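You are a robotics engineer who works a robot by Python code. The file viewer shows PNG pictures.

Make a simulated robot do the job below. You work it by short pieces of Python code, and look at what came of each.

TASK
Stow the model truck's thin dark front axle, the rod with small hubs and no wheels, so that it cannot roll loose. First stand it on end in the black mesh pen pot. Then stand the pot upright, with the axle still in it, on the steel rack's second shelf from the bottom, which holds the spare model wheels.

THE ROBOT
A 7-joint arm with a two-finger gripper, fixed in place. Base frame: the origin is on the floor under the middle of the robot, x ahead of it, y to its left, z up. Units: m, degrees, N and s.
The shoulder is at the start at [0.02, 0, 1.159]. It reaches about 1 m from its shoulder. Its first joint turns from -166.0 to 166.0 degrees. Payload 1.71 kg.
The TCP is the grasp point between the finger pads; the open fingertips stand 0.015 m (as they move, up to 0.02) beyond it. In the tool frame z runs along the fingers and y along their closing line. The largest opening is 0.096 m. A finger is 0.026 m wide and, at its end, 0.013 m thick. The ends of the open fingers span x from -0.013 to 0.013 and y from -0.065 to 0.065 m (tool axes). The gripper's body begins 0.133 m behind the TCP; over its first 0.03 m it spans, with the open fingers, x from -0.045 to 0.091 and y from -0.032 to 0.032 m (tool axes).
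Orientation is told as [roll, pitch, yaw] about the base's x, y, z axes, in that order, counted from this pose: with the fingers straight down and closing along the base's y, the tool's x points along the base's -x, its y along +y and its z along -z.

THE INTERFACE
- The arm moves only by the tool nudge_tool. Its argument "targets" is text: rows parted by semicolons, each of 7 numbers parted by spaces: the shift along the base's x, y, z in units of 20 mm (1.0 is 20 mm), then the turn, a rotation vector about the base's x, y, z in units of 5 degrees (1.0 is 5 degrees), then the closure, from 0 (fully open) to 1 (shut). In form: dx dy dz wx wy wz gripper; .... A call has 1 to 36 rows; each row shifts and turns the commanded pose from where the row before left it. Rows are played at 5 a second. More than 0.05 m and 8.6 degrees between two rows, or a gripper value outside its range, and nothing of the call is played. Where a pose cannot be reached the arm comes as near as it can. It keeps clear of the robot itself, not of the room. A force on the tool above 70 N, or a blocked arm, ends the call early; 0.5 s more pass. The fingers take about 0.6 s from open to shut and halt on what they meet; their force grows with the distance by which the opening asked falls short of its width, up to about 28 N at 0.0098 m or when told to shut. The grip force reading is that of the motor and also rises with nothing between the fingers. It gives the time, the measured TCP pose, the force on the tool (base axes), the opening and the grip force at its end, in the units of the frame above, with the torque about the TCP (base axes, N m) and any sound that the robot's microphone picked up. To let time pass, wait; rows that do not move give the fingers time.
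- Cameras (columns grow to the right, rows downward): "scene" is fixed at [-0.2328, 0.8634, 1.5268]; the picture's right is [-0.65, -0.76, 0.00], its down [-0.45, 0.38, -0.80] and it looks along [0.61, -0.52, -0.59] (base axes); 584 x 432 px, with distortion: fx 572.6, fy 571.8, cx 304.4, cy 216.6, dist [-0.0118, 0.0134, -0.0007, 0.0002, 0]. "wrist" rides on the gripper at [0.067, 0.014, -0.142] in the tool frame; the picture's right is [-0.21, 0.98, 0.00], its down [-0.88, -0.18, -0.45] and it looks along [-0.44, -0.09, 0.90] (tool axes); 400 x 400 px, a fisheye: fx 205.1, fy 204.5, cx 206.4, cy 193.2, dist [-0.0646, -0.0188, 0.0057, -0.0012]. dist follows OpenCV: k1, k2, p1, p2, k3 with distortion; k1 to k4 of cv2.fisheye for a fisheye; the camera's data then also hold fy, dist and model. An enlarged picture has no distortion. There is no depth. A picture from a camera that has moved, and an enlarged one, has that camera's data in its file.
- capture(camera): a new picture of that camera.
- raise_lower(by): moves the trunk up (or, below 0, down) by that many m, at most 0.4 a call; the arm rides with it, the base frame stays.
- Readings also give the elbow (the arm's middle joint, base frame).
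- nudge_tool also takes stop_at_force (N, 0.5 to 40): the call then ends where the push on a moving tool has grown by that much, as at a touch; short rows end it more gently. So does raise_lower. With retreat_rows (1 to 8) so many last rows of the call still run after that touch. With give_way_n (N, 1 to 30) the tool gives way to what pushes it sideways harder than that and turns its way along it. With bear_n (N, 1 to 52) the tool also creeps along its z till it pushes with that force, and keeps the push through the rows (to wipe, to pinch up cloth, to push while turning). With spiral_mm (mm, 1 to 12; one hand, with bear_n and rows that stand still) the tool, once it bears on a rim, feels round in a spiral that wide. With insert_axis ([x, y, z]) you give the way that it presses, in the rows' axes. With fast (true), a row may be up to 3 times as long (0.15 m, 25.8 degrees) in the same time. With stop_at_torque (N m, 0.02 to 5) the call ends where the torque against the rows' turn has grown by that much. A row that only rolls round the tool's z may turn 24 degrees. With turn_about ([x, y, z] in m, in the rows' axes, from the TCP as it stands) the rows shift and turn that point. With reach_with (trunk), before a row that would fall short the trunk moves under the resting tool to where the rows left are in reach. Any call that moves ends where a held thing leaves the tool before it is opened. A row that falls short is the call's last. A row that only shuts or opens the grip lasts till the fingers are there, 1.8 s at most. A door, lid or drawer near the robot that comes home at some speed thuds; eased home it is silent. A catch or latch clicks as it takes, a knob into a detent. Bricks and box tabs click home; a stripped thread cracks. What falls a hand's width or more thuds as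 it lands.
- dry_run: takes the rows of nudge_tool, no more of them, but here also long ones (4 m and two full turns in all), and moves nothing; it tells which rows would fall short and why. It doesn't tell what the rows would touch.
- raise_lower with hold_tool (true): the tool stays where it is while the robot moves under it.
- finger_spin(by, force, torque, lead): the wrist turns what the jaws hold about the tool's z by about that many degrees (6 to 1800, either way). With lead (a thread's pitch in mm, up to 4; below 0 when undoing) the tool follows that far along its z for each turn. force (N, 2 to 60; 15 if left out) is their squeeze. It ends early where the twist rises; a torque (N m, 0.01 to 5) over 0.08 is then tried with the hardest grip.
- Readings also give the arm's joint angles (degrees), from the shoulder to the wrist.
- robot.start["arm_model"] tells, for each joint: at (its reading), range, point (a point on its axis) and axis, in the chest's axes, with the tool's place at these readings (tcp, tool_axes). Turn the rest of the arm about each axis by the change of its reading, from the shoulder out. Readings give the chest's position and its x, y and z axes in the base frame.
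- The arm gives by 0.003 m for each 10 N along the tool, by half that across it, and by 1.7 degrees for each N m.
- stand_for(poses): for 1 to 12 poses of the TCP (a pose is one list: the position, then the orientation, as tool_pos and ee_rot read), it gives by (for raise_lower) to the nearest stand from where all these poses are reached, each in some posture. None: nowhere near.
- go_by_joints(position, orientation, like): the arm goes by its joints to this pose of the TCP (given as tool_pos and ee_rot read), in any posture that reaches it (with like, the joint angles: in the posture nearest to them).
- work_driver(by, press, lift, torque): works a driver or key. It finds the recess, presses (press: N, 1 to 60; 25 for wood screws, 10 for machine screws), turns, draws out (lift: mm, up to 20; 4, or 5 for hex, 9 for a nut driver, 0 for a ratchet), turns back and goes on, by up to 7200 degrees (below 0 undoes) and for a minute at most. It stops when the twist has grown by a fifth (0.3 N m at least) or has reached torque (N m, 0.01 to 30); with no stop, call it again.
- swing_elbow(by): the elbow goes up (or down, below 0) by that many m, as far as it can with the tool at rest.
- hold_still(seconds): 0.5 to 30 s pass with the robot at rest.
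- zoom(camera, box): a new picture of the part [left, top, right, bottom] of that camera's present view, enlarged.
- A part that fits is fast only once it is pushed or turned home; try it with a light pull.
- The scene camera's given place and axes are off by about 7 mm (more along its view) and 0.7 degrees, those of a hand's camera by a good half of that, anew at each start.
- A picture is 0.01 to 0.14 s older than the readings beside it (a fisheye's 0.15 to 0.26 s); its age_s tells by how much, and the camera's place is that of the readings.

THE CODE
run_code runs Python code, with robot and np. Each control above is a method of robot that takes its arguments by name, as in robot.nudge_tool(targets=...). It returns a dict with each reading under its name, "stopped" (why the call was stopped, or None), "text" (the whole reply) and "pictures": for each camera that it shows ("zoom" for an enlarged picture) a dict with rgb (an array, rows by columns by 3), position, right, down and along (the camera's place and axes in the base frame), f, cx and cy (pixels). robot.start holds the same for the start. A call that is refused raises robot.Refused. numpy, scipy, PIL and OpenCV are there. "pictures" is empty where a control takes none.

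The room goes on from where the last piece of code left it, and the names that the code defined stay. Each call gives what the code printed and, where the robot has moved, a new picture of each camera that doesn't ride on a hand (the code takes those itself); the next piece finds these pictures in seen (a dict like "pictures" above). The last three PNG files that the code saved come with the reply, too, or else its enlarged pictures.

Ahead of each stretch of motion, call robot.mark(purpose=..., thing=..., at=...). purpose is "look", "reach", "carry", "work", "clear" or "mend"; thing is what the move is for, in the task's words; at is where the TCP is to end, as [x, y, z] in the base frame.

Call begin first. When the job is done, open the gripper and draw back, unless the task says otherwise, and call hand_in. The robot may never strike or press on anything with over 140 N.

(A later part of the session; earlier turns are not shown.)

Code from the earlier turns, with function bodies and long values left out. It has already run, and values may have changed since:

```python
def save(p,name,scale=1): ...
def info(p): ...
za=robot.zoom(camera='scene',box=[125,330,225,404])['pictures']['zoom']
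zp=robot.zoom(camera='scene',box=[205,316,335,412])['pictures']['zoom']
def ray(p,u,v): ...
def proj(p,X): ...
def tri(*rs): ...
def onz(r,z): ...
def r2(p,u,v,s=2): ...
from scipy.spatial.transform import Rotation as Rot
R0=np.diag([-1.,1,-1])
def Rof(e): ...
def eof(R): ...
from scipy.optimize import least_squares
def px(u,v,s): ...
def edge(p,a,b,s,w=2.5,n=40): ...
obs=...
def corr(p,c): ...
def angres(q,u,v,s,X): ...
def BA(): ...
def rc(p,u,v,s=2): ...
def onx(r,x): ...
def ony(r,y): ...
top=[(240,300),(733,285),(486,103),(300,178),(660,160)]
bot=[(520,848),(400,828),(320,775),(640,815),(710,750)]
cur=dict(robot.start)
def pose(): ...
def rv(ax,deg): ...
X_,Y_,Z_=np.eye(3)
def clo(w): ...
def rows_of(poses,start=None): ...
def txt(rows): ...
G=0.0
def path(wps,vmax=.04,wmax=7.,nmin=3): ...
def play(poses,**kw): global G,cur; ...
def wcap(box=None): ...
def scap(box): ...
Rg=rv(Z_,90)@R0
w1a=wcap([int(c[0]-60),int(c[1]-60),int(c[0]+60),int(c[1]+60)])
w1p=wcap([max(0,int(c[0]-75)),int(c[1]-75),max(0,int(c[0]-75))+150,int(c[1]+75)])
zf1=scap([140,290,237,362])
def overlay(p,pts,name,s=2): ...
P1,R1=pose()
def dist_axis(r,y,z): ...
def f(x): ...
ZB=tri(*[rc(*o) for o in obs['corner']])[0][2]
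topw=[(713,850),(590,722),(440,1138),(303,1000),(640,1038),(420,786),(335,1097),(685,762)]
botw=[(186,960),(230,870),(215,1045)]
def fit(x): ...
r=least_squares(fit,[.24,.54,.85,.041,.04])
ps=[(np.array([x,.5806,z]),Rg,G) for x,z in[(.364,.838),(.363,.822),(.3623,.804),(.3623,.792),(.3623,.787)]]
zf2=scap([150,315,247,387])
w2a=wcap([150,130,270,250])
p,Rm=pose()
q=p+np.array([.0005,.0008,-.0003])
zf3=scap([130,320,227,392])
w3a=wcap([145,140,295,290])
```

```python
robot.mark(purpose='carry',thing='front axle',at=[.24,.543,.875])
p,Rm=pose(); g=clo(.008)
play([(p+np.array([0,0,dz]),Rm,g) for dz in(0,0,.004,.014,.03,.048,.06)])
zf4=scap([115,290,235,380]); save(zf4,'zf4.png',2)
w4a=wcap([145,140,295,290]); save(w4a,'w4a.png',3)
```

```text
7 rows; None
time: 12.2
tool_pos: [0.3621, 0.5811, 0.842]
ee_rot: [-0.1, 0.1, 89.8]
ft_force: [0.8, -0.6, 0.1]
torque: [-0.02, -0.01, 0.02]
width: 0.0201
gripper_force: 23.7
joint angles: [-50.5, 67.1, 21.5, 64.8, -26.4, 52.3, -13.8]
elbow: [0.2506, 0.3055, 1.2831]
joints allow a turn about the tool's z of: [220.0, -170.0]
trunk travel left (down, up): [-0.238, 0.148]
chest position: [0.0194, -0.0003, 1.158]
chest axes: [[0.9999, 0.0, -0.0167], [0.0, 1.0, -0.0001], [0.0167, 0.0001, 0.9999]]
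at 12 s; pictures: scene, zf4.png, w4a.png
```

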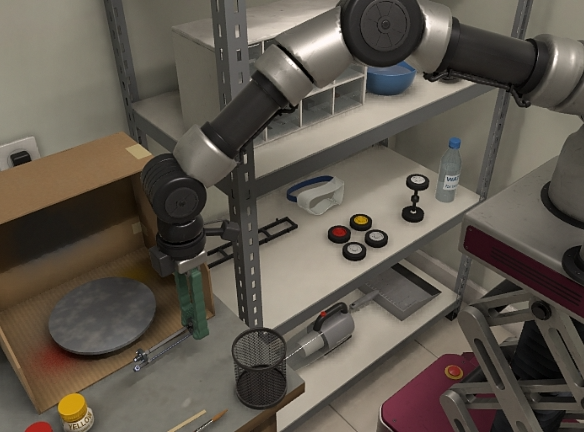

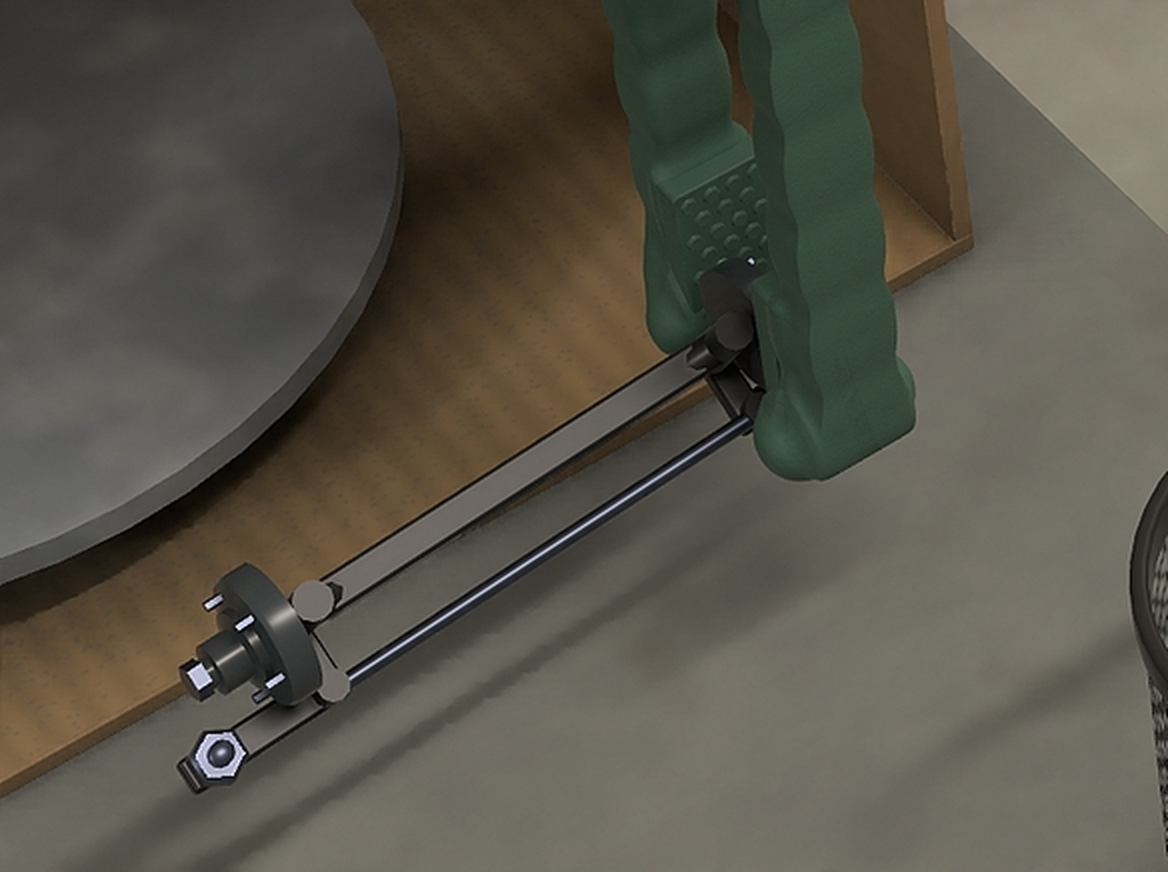

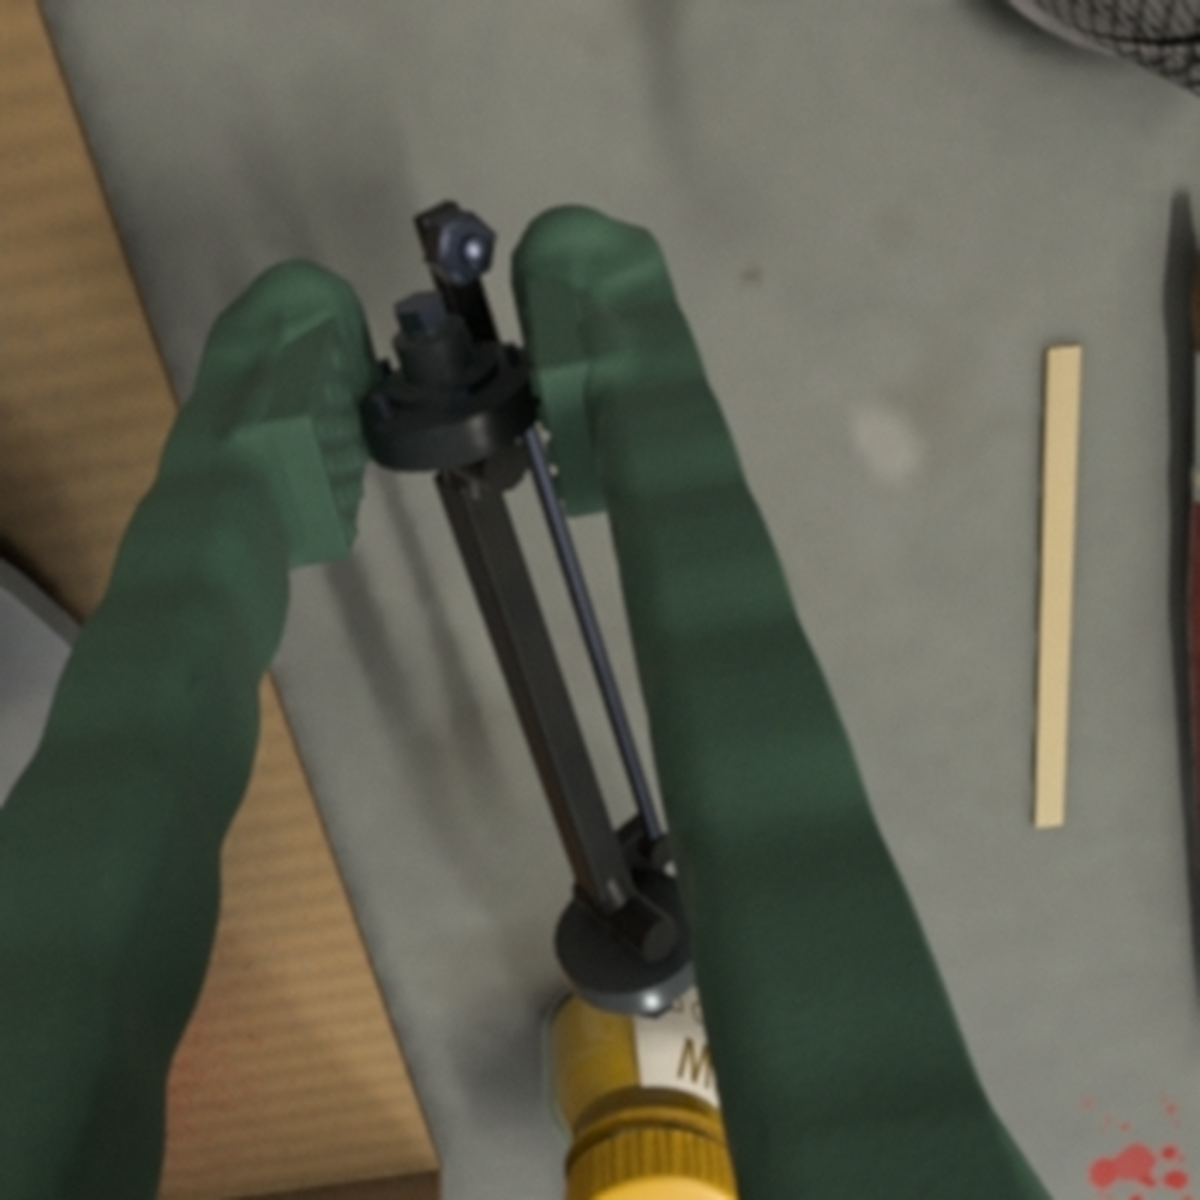

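```python
P4,R4=pose()
X,e=tri(rc(zf4,312,600),rc(w4a,657,937,3)); kL=R4.T@(X-P4); print('kingL',kL,e)
X,e=tri(rc(zf4,334,686),rc(w4a,664,853,3)); print('postL',R4.T@(X-P4),e)
for n,u,v,tz in [('kingR',734,330,kL[2]),('foot',190,776,.021),('hub end',190,682,.008)]:
    print(n,R4.T@(onz(rc(zf4,u,v),P4[2]-tz)-P4))
am=robot.start['arm_model']
def fk(q,st=None):
    st=st or cur
    T=np.eye(4); pts=[]
    for a,a0,pt,ax in zip(q,am['at'],am['point'],am['axis']):
        pt=np.array(pt); pts.append((T@np.r_[pt,1])[:3]); M=np.eye(4); M[:3,:3]=rv(np.array(ax)/np.linalg.norm(ax),a-a0); M[:3,3]=pt-M[:3,:3]@pt; T=T@M
    Cx=np.array(st['chest axes']).T; c=np.array(st['chest position'])
    return c+Cx@(T@np.r_[am['tcp'],1])[:3], Cx@T[:3,:3]@np.array(am['tool_axes']).T, np.array(pts)@Cx.T+c
print(fk(cur['joint angles']))
def sim(poses,q=None,st=None,every=2):
    q=np.array(q if q is not None else cur['joint angles'],float); lo,hi=np.array(am['range']).T
    for i,(p,Q,g) in enumerate(poses):
        def f(x):
            a,b,_=fk(x,st); return np.r_[(a-p)*1000,np.degrees(Rot.from_matrix(b@Q.T).as_rotvec())*5,(x-q)*.1]
        r=least_squares(f,np.clip(q,lo+.01,hi-.01),bounds=(lo,hi)); q=r.x; pts=fk(q,st)[2]
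        if i%every==0 or i==len(poses)-1: print(i,np.round(p,3),np.round(q),'el',np.round(pts[3],2),'wr',np.round(pts[5],2),round(np.linalg.norm(r.fun[:6]),1))
    return q
foot_t=np.array([-.114,.018,.018])
Ri=rv(X_,5)@rv(Z_,90)@rv(X_,-82)@Rg
Rmid=Rot.from_rotvec(Rot.from_matrix(Ri@Rg.T).as_rotvec()*.45).as_matrix()@Rg
pl=path([([.325,.565,.95],Rmid,G),([.241,.55,.995],Ri,G)])
sim(pl)
print(np.array([p+Q@foot_t for p,Q,g in pl]))
```

```text
kingL [-0.0893  0.0112 -0.0009] [0.0005, 0.0005]
postL [-0.0902  0.0144  0.0158] [0.0003, 0.0003]
kingR [-0.0094  0.0045 -0.0009]
foot [-0.1146  0.0112  0.0208]
hub end [-0.1092  0.0055  0.0078]
(array([0.3476, 0.5799, 0.8469]), array([[-0.0042, -0.9999,  0.0162],
       [-1.    ,  0.0042, -0.0022],
       [ 0.0021, -0.0162, -0.9999]]), array([[ 0.0202, -0.0003,  0.9891],
       [ 0.0202, -0.0003,  1.1585],
       [ 0.0909,  0.0855,  1.2054],
       [ 0.2541,  0.3055,  1.282 ],
       [ 0.2971,  0.4046,  1.2438],
       [ 0.3435,  0.5805,  1.1039],
       [ 0.3446,  0.5803,  1.0339]]))
0 [0.362 0.581 0.845] [-50.  69.  22.  61. -26.  55. -16.] el [0.26 0.31 1.27] wr [0.36 0.58 1.1 ] 0.0
2 [0.356 0.577 0.872] [-54.  66.  19.  62. -31.  59. -17.] el [0.23 0.32 1.29] wr [0.32 0.6  1.13] 0.0
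4 [0.346 0.572 0.909] [-61.  63.  15.  63. -37.  65. -19.] el [0.19 0.33 1.31] wr [0.27 0.62 1.15] 0.0
6 [0.334 0.568 0.937] [-68.  61.  11.  66. -45.  69. -20.] el [0.15 0.34 1.32] wr [0.21 0.63 1.15] 0.0
8 [0.319 0.563 0.956] [-74.  60.   8.  70. -52.  72. -21.] el [0.12 0.35 1.33] wr [0.16 0.64 1.14] 0.0
10 [0.302 0.559 0.972] [-80.  59.   4.  76. -60.  74. -21.] el [0.08 0.36 1.33] wr [0.1  0.63 1.12] 0.0
12 [0.282 0.556 0.985] [-86.  59.   1.  82. -68.  77. -21.] el [0.04 0.36 1.33] wr [0.05 0.6  1.09] 0.0
14 [0.26  0.552 0.993] [-92.  60.  -2.  89. -76.  79. -21.] el [0.01 0.37 1.33] wr [0.01 0.57 1.06] 0.0
16 [0.243 0.55  0.995] [-96.  61.  -4.  93. -81.  81. -20.] el [-0.01  0.37  1.32] wr [-0.01  0.55  1.03] 0.0
17 [0.241 0.55  0.995] [-96.  61.  -4.  94. -82.  81. -20.] el [-0.02  0.37  1.32] wr [-0.01  0.55  1.03] 0.0
[[0.3427 0.6942 0.8257]
 [0.3371 0.6913 0.8312]
 [0.3279 0.6858 0.8398]
 [0.3173 0.6782 0.849 ]
 [0.3073 0.6695 0.8567]
 [0.298  0.6599 0.8626]
 [0.2897 0.6496 0.8665]
 [0.2823 0.6386 0.8683]
 [0.2759 0.6272 0.8685]
 [0.27   0.6154 0.8692]
 [0.2646 0.6034 0.8703]
 [0.2598 0.5914 0.8718]
 [0.2554 0.5796 0.8735]
 [0.2515 0.5682 0.8752]
 [0.2479 0.5572 0.8768]
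 [0.2451 0.5486 0.8779]
 [0.2435 0.5437 0.8783]
 [0.243  0.5421 0.8785]]
at 12 s; pictures: none, as the robot has not moved
```

```python
Ri=rv(X_,4)@rv(Z_,90)@rv(X_,-83)@Rg
Rmid=Rot.from_rotvec(Rot.from_matrix(Ri@Rg.T).as_rotvec()*.42).as_matrix()@Rg
play(path([([.325,.566,.955],Rmid,G),([.238,.547,.997],Ri,G)]))
zf5=scap([180,260,340,420]); save(zf5,'zf5.png',2)
w5a=wcap([130,140,310,320]); save(w5a,'w5a.png',3)
```

```text
18 rows; stopped in row 7: the held thing left the tool; the commanded pose is now the measured one
time: 14.4
tool_pos: [0.336, 0.5682, 0.9381]
ee_rot: [-17.4, 22.5, 109.4]
ft_force: [-0.3, -0.2, 0.3]
torque: [-0.01, 0.0, -0.01]
width: 0.013
gripper_force: 0.1
joint angles: [-64.1, 60.2, 17.9, 66.5, -46.5, 71.1, -16.1]
elbow: [0.1702, 0.3354, 1.327]
joints allow a turn about the tool's z of: [220.0, -160.0]
trunk travel left (down, up): [-0.237, 0.148]
chest position: [0.0192, -0.0002, 1.1567]
chest axes: [[0.9999, 0.0, -0.0169], [0.0, 1.0, 0.0], [0.0169, 0.0, 0.9999]]
stopped in row 7: the held thing left the tool; the commanded pose is now the measured one
at 14 s; pictures: scene, zf5.png, w5a.png
```

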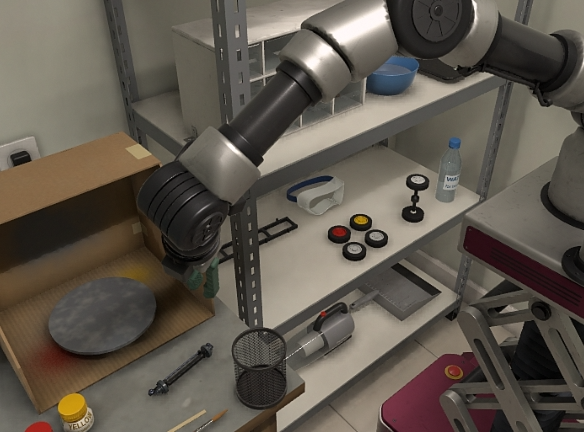

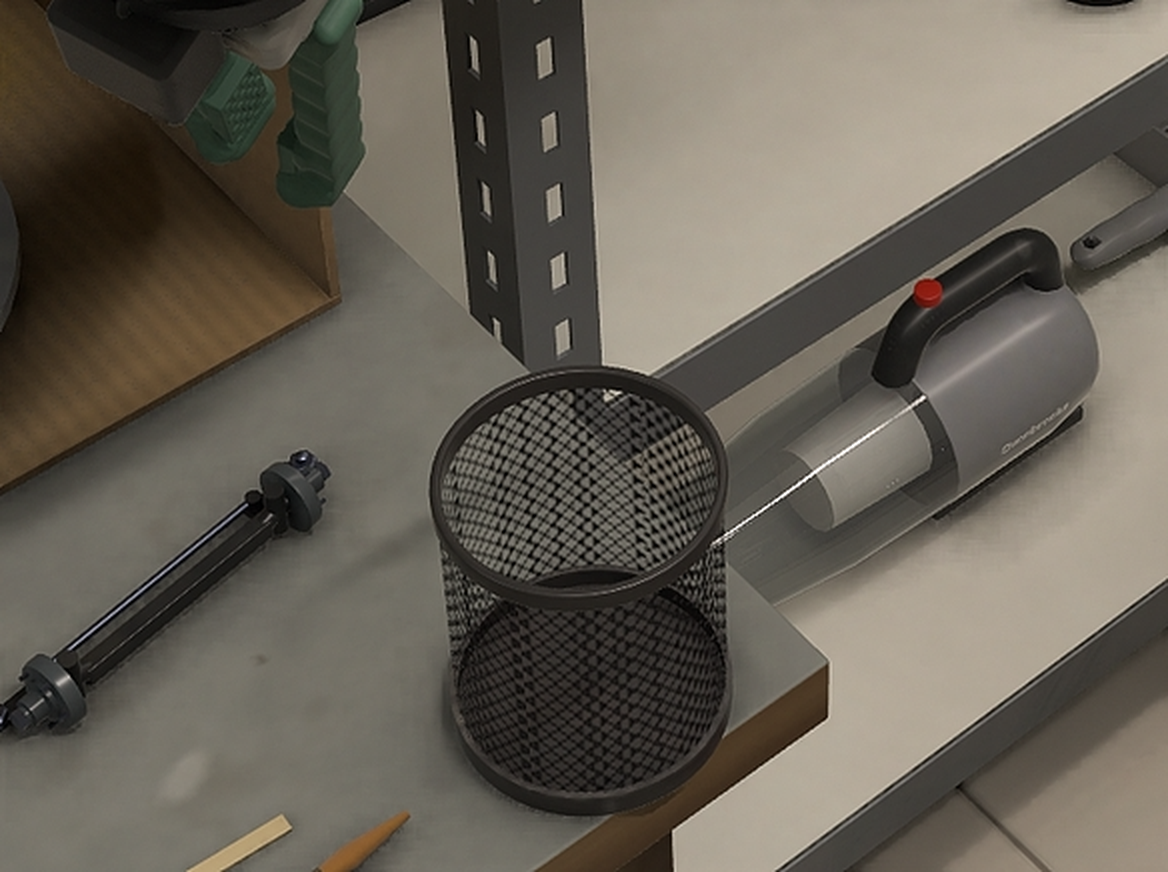

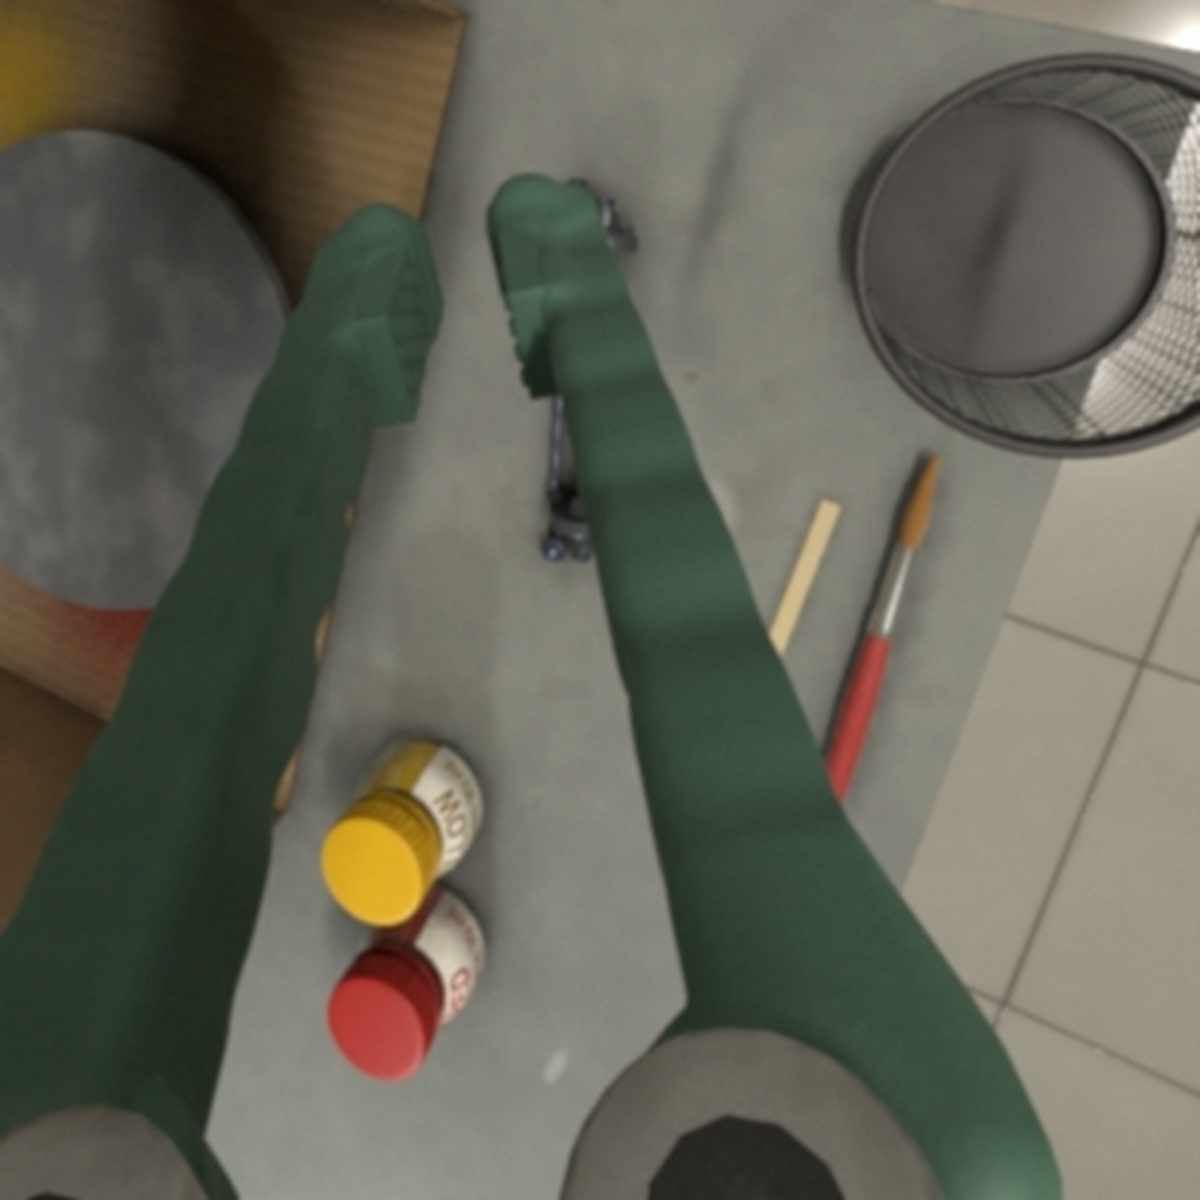

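```python
G=clo(.013)
za5=scap([133,333,230,405]); save(za5,'za5.png',2)
s5=robot.capture(camera='scene')['pictures']['scene']; save(s5,'s5.png',2)
w5=wcap(); save(w5,'w5.png',2)
```

```text
at 14 s; pictures: za5.png, s5.png, w5.png
```

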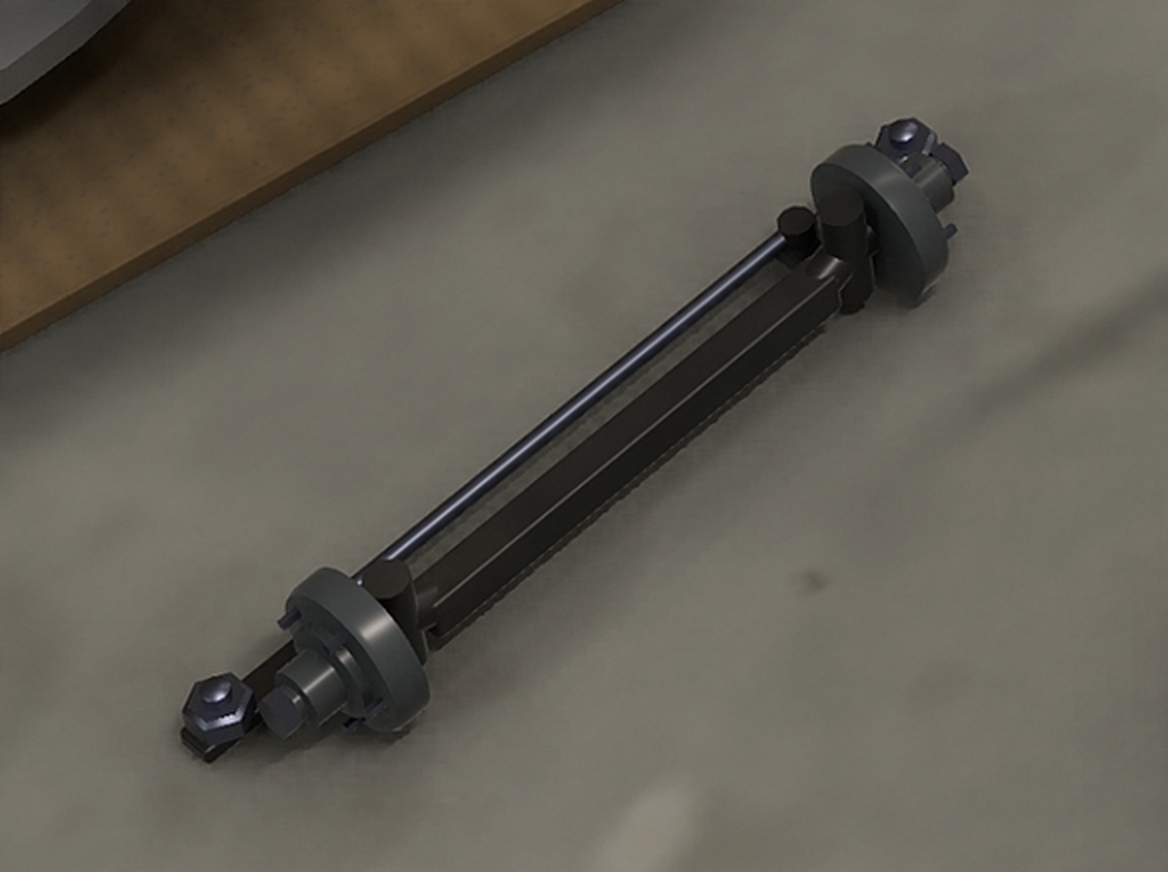

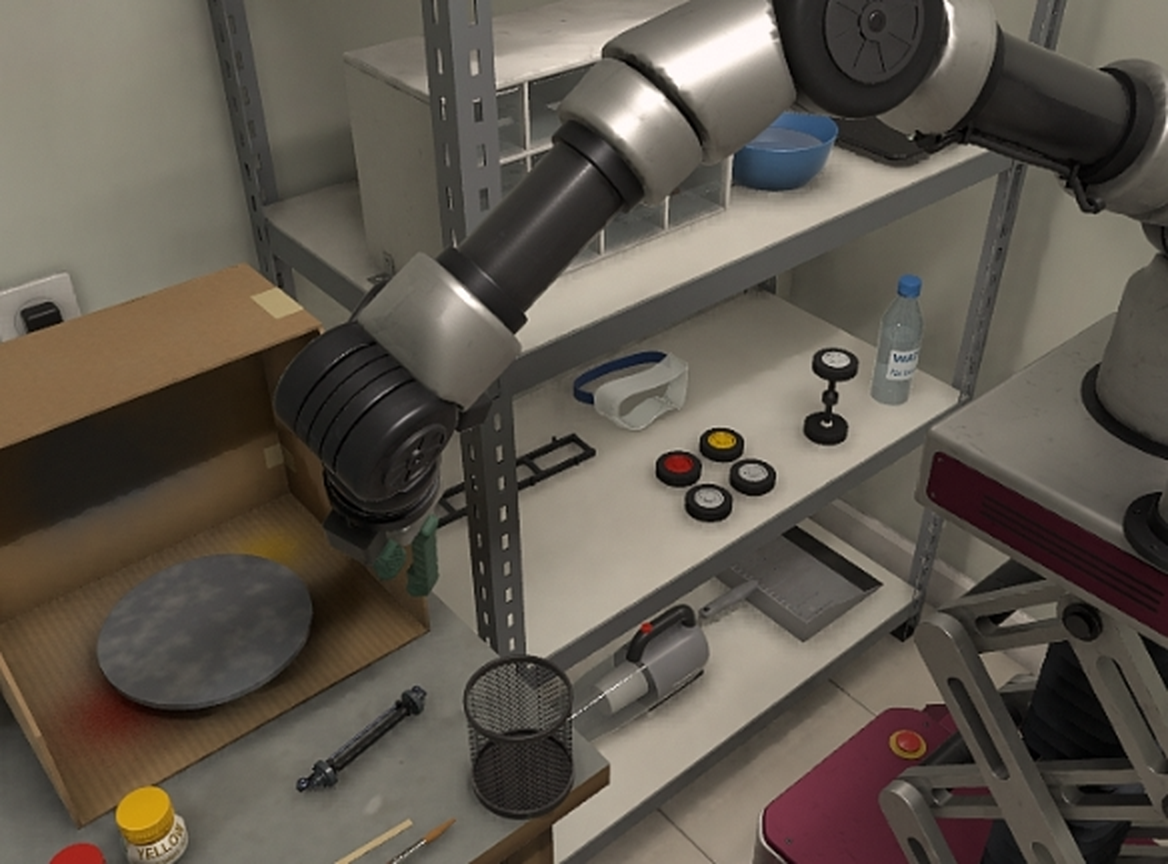

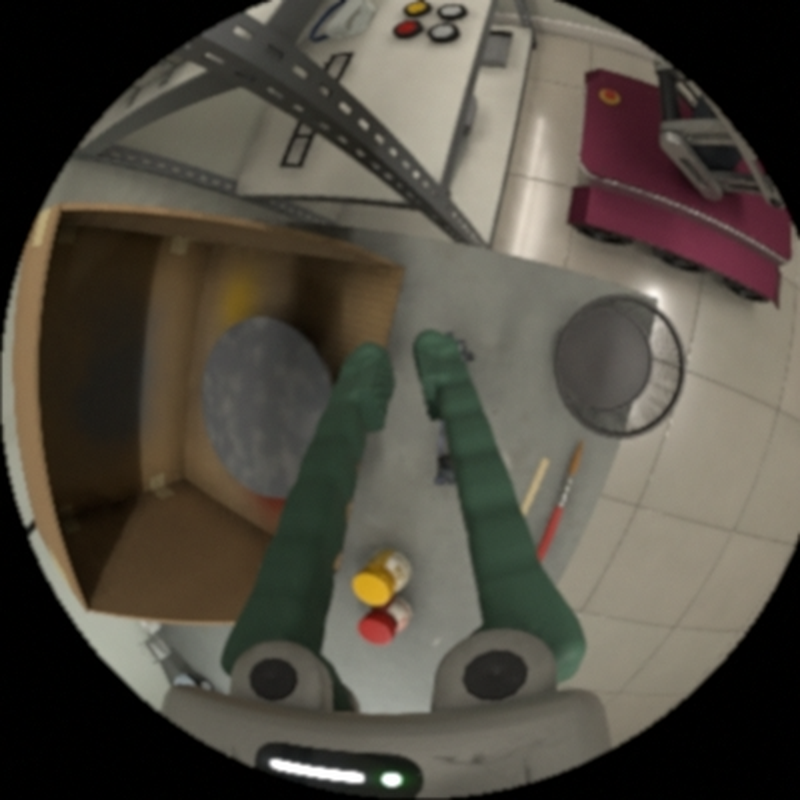

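```python
nR=onz(rc(za5,903,132),.7655); nL=onz(rc(za5,216,691),.7655); kR=onz(rc(za5,840,210),.7774); kL=onz(rc(za5,386,579),.7774)
print(nR,nL,kR,kL,np.linalg.norm(nR-nL),np.linalg.norm(kR-kL))
print('old',onz(rc(za,966,248),.7655),onz(rc(za,199,708),.7655),onz(rc(za,789,220),.7774),onz(rc(za,283,516),.7774))
u=(nL-nR)/np.linalg.norm(nL-nR); yaw=np.degrees(np.arctan2(u[1],u[0])); ctr=(kR+kL)/2; side=np.array([u[1],-u[0],0]); print(yaw,ctr,((nR+nL)/2-ctr)@side,((nR+nL)/2-ctr)@u)
print(tri(rc(za5,216,691),rc(w5a,553,550,3)))
th=np.linspace(0,2*np.pi,24)
pts=[np.r_[ctr[:2],.7678]+u*o+.0115*(np.cos(t)*side+np.sin(t)*Z_) for o in(-.0485,-.0435,.0435,.0485) for t in th]
overlay(za5,pts,'o.png')
```

```text
[0.3668 0.5605 0.7655] [0.3451 0.6807 0.7655] [0.3512 0.5795 0.7774] [0.3373 0.6582 0.7774] 0.1221219393781347 0.0798617399287715
old [0.354  0.5693 0.7655] [0.3541 0.6914 0.7655] [0.3654 0.5904 0.7774] [0.3657 0.6705 0.7774]
100.23327758616217 [0.3443 0.6188 0.7774] 0.011825043115142066 -0.00038513471640823073
(array([0.3452, 0.68  , 0.7644]), [0.0007, 0.0007])
at 14 s; pictures: o.png
```

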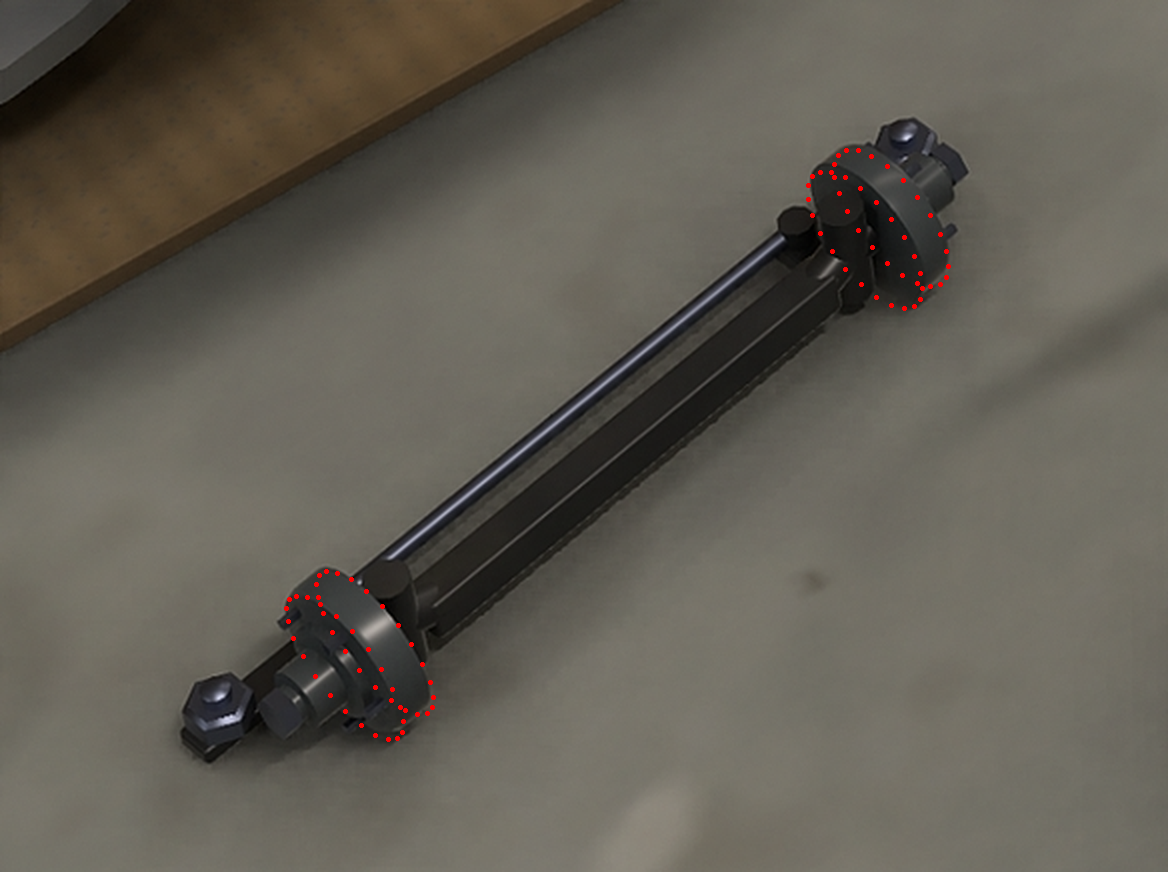

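```python
gp=ctr-.0445*u+.0004*side; Rg2=rv(Z_,yaw)@R0; print(gp)
robot.mark(purpose='mend',thing='front axle',at=[float(gp[0]),float(gp[1]),.779])
play(path([([gp[0]-.002,gp[1],.845],Rg2,clo(.044)),([gp[0],gp[1],.785],Rg2,clo(.044))]))
p,Rm=pose()
play([(np.array([(gp[0]+p[0])/2,(gp[1]+p[1])/2,z]),Rm,G) for z in np.linspace(p[2],.7772,9)[1:]],stop_at_force=2.0)
zf6=scap([150,315,247,387]); save(zf6,'zf6.png',2)
w6a=wcap([150,130,270,250]); save(w6a,'w6a.png',3)
```

```text
[0.3526 0.5751 0.7774]
10 rows; None
time: 16.8
tool_pos: [0.3533, 0.5773, 0.7845]
ee_rot: [0.3, 0.0, 100.3]
ft_force: [0.2, -0.6, -0.1]
torque: [-0.04, 0.0, 0.02]
width: 0.0438
gripper_force: 0.0
joint angles: [-48.8, 73.0, 25.7, 64.4, -34.1, 49.3, -19.8]
elbow: [0.267, 0.3085, 1.2418]
joints allow a turn about the tool's z of: [240.0, -160.0]
trunk travel left (down, up): [-0.237, 0.148]
chest position: [0.0188, 0.0, 1.1567]
chest axes: [[0.9999, 0.0, -0.0166], [0.0, 1.0, -0.0002], [0.0166, 0.0002, 0.9999]]
8 rows; stopped in row 7: the force on the tool changed by as much as was asked; the commanded pose now lies on the row's line, as far along as the tool got
time: 18.6
tool_pos: [0.3531, 0.5749, 0.7795]
ee_rot: [0.2, -0.1, 100.3]
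ft_force: [1.0, -0.2, -0.5]
torque: [-0.03, 0.03, -0.01]
width: 0.0438
gripper_force: 0.0
joint angles: [-48.7, 73.1, 25.5, 64.9, -34.2, 48.6, -19.7]
elbow: [0.2672, 0.3041, 1.2412]
joints allow a turn about the tool's z of: [240.0, -160.0]
trunk travel left (down, up): [-0.237, 0.148]
chest position: [0.0188, -0.0002, 1.1567]
chest axes: [[0.9999, 0.0, -0.0166], [0.0, 1.0, -0.0001], [0.0166, 0.0001, 0.9999]]
stopped in row 7: the force on the tool changed by as much as was asked; the commanded pose now lies on the row's line, as far along as the tool got
at 19 s; pictures: scene, zf6.png, w6a.png
```

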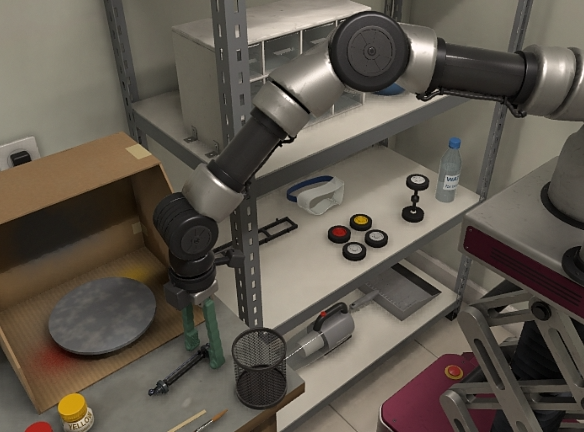

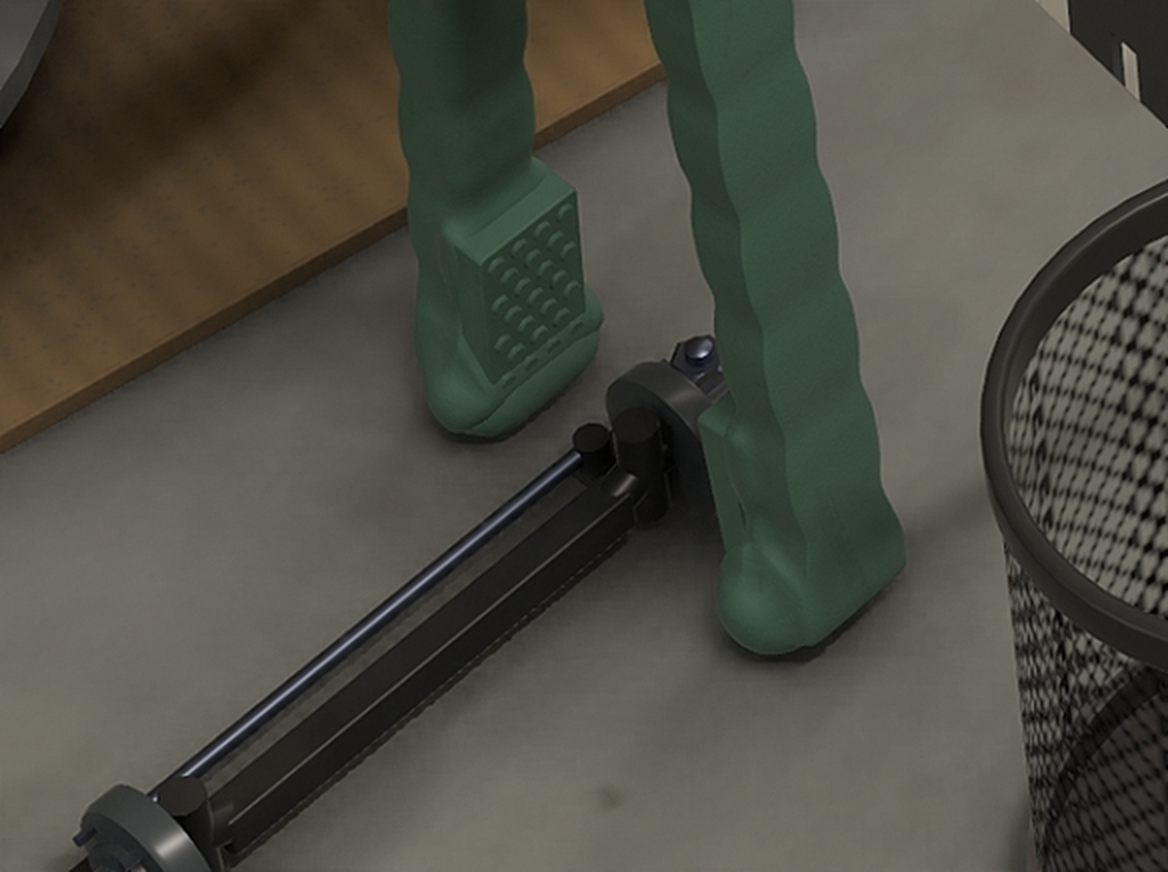

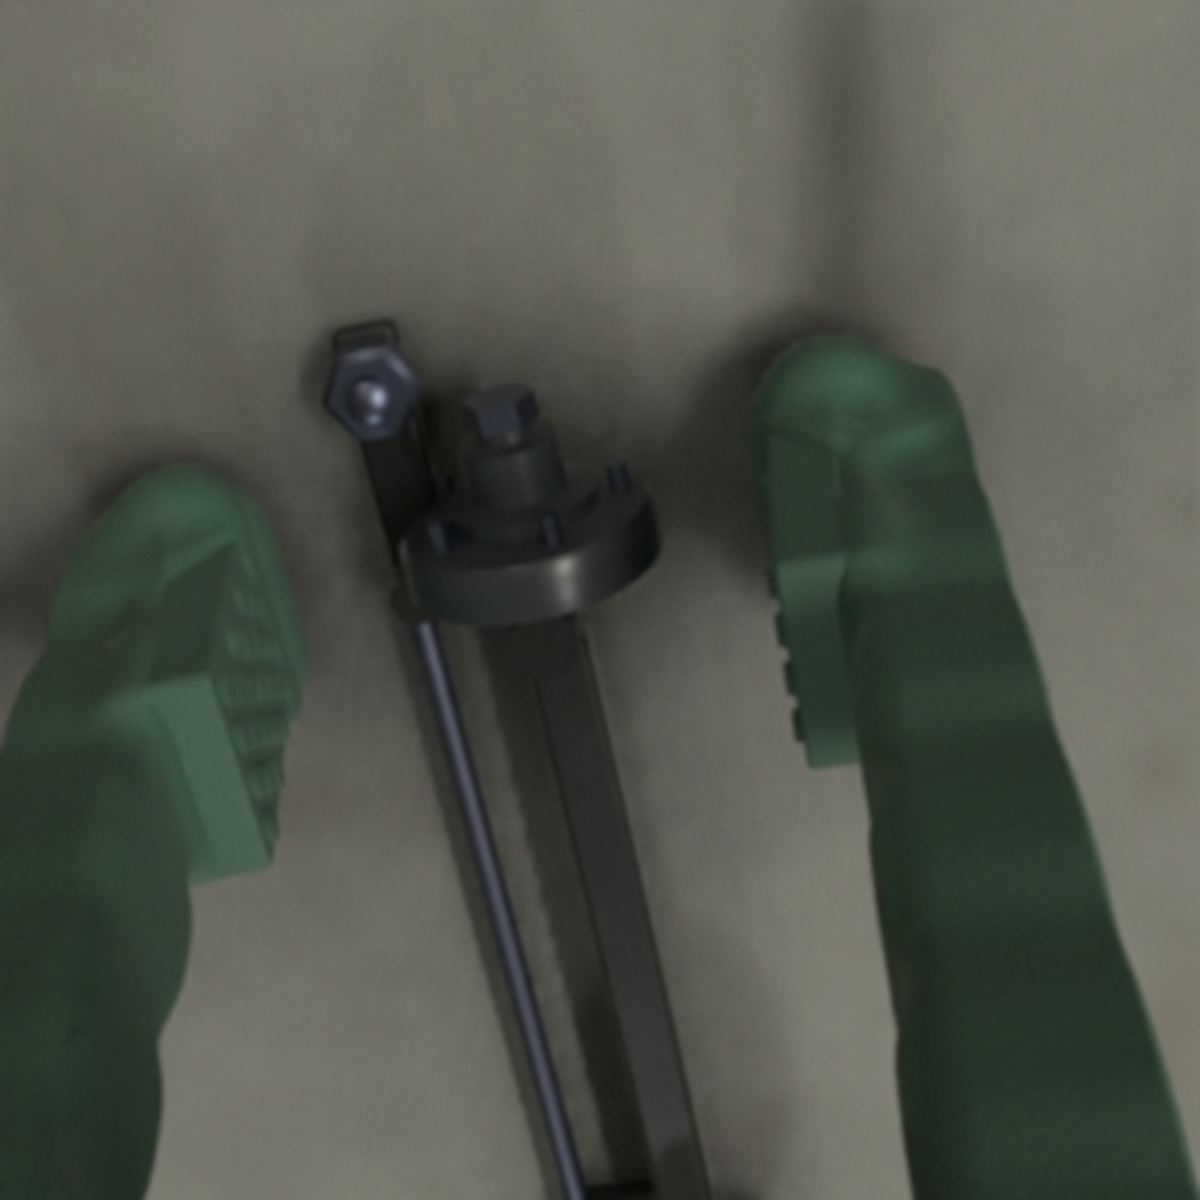

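```python
p,Rm=pose()
play([(p,Rm,clo(w)) for w in(.035,.028,.023,.018,.013,.013)])
zf7=scap([133,333,230,405]); save(zf7,'zf7.png',2)
w7b=wcap([175,145,245,215]); save(w7b,'w7b.png',3)
w7a=wcap([145,140,295,290]); save(w7a,'w7a.png',3)
```

```text
6 rows; None
time: 20.8
tool_pos: [0.3535, 0.5748, 0.7818]
ee_rot: [0.0, -0.2, 100.1]
ft_force: [-0.7, 0.4, 6.0]
mean force: [-0.12, -0.58, 2.19]
torque: [0.0, -0.03, -0.03]
width: 0.0216
gripper_force: 22.3
joint angles: [-48.8, 72.9, 25.4, 65.2, -34.2, 48.4, -19.4]
elbow: [0.2671, 0.3078, 1.2434]
joints allow a turn about the tool's z of: [240.0, -160.0]
trunk travel left (down, up): [-0.237, 0.148]
chest position: [0.0192, -0.0003, 1.1569]
chest axes: [[0.9999, 0.0, -0.0164], [0.0, 1.0, 0.0002], [0.0164, -0.0002, 0.9999]]
at 21 s; pictures: scene, zf7.png, w7b.png, w7a.png
```

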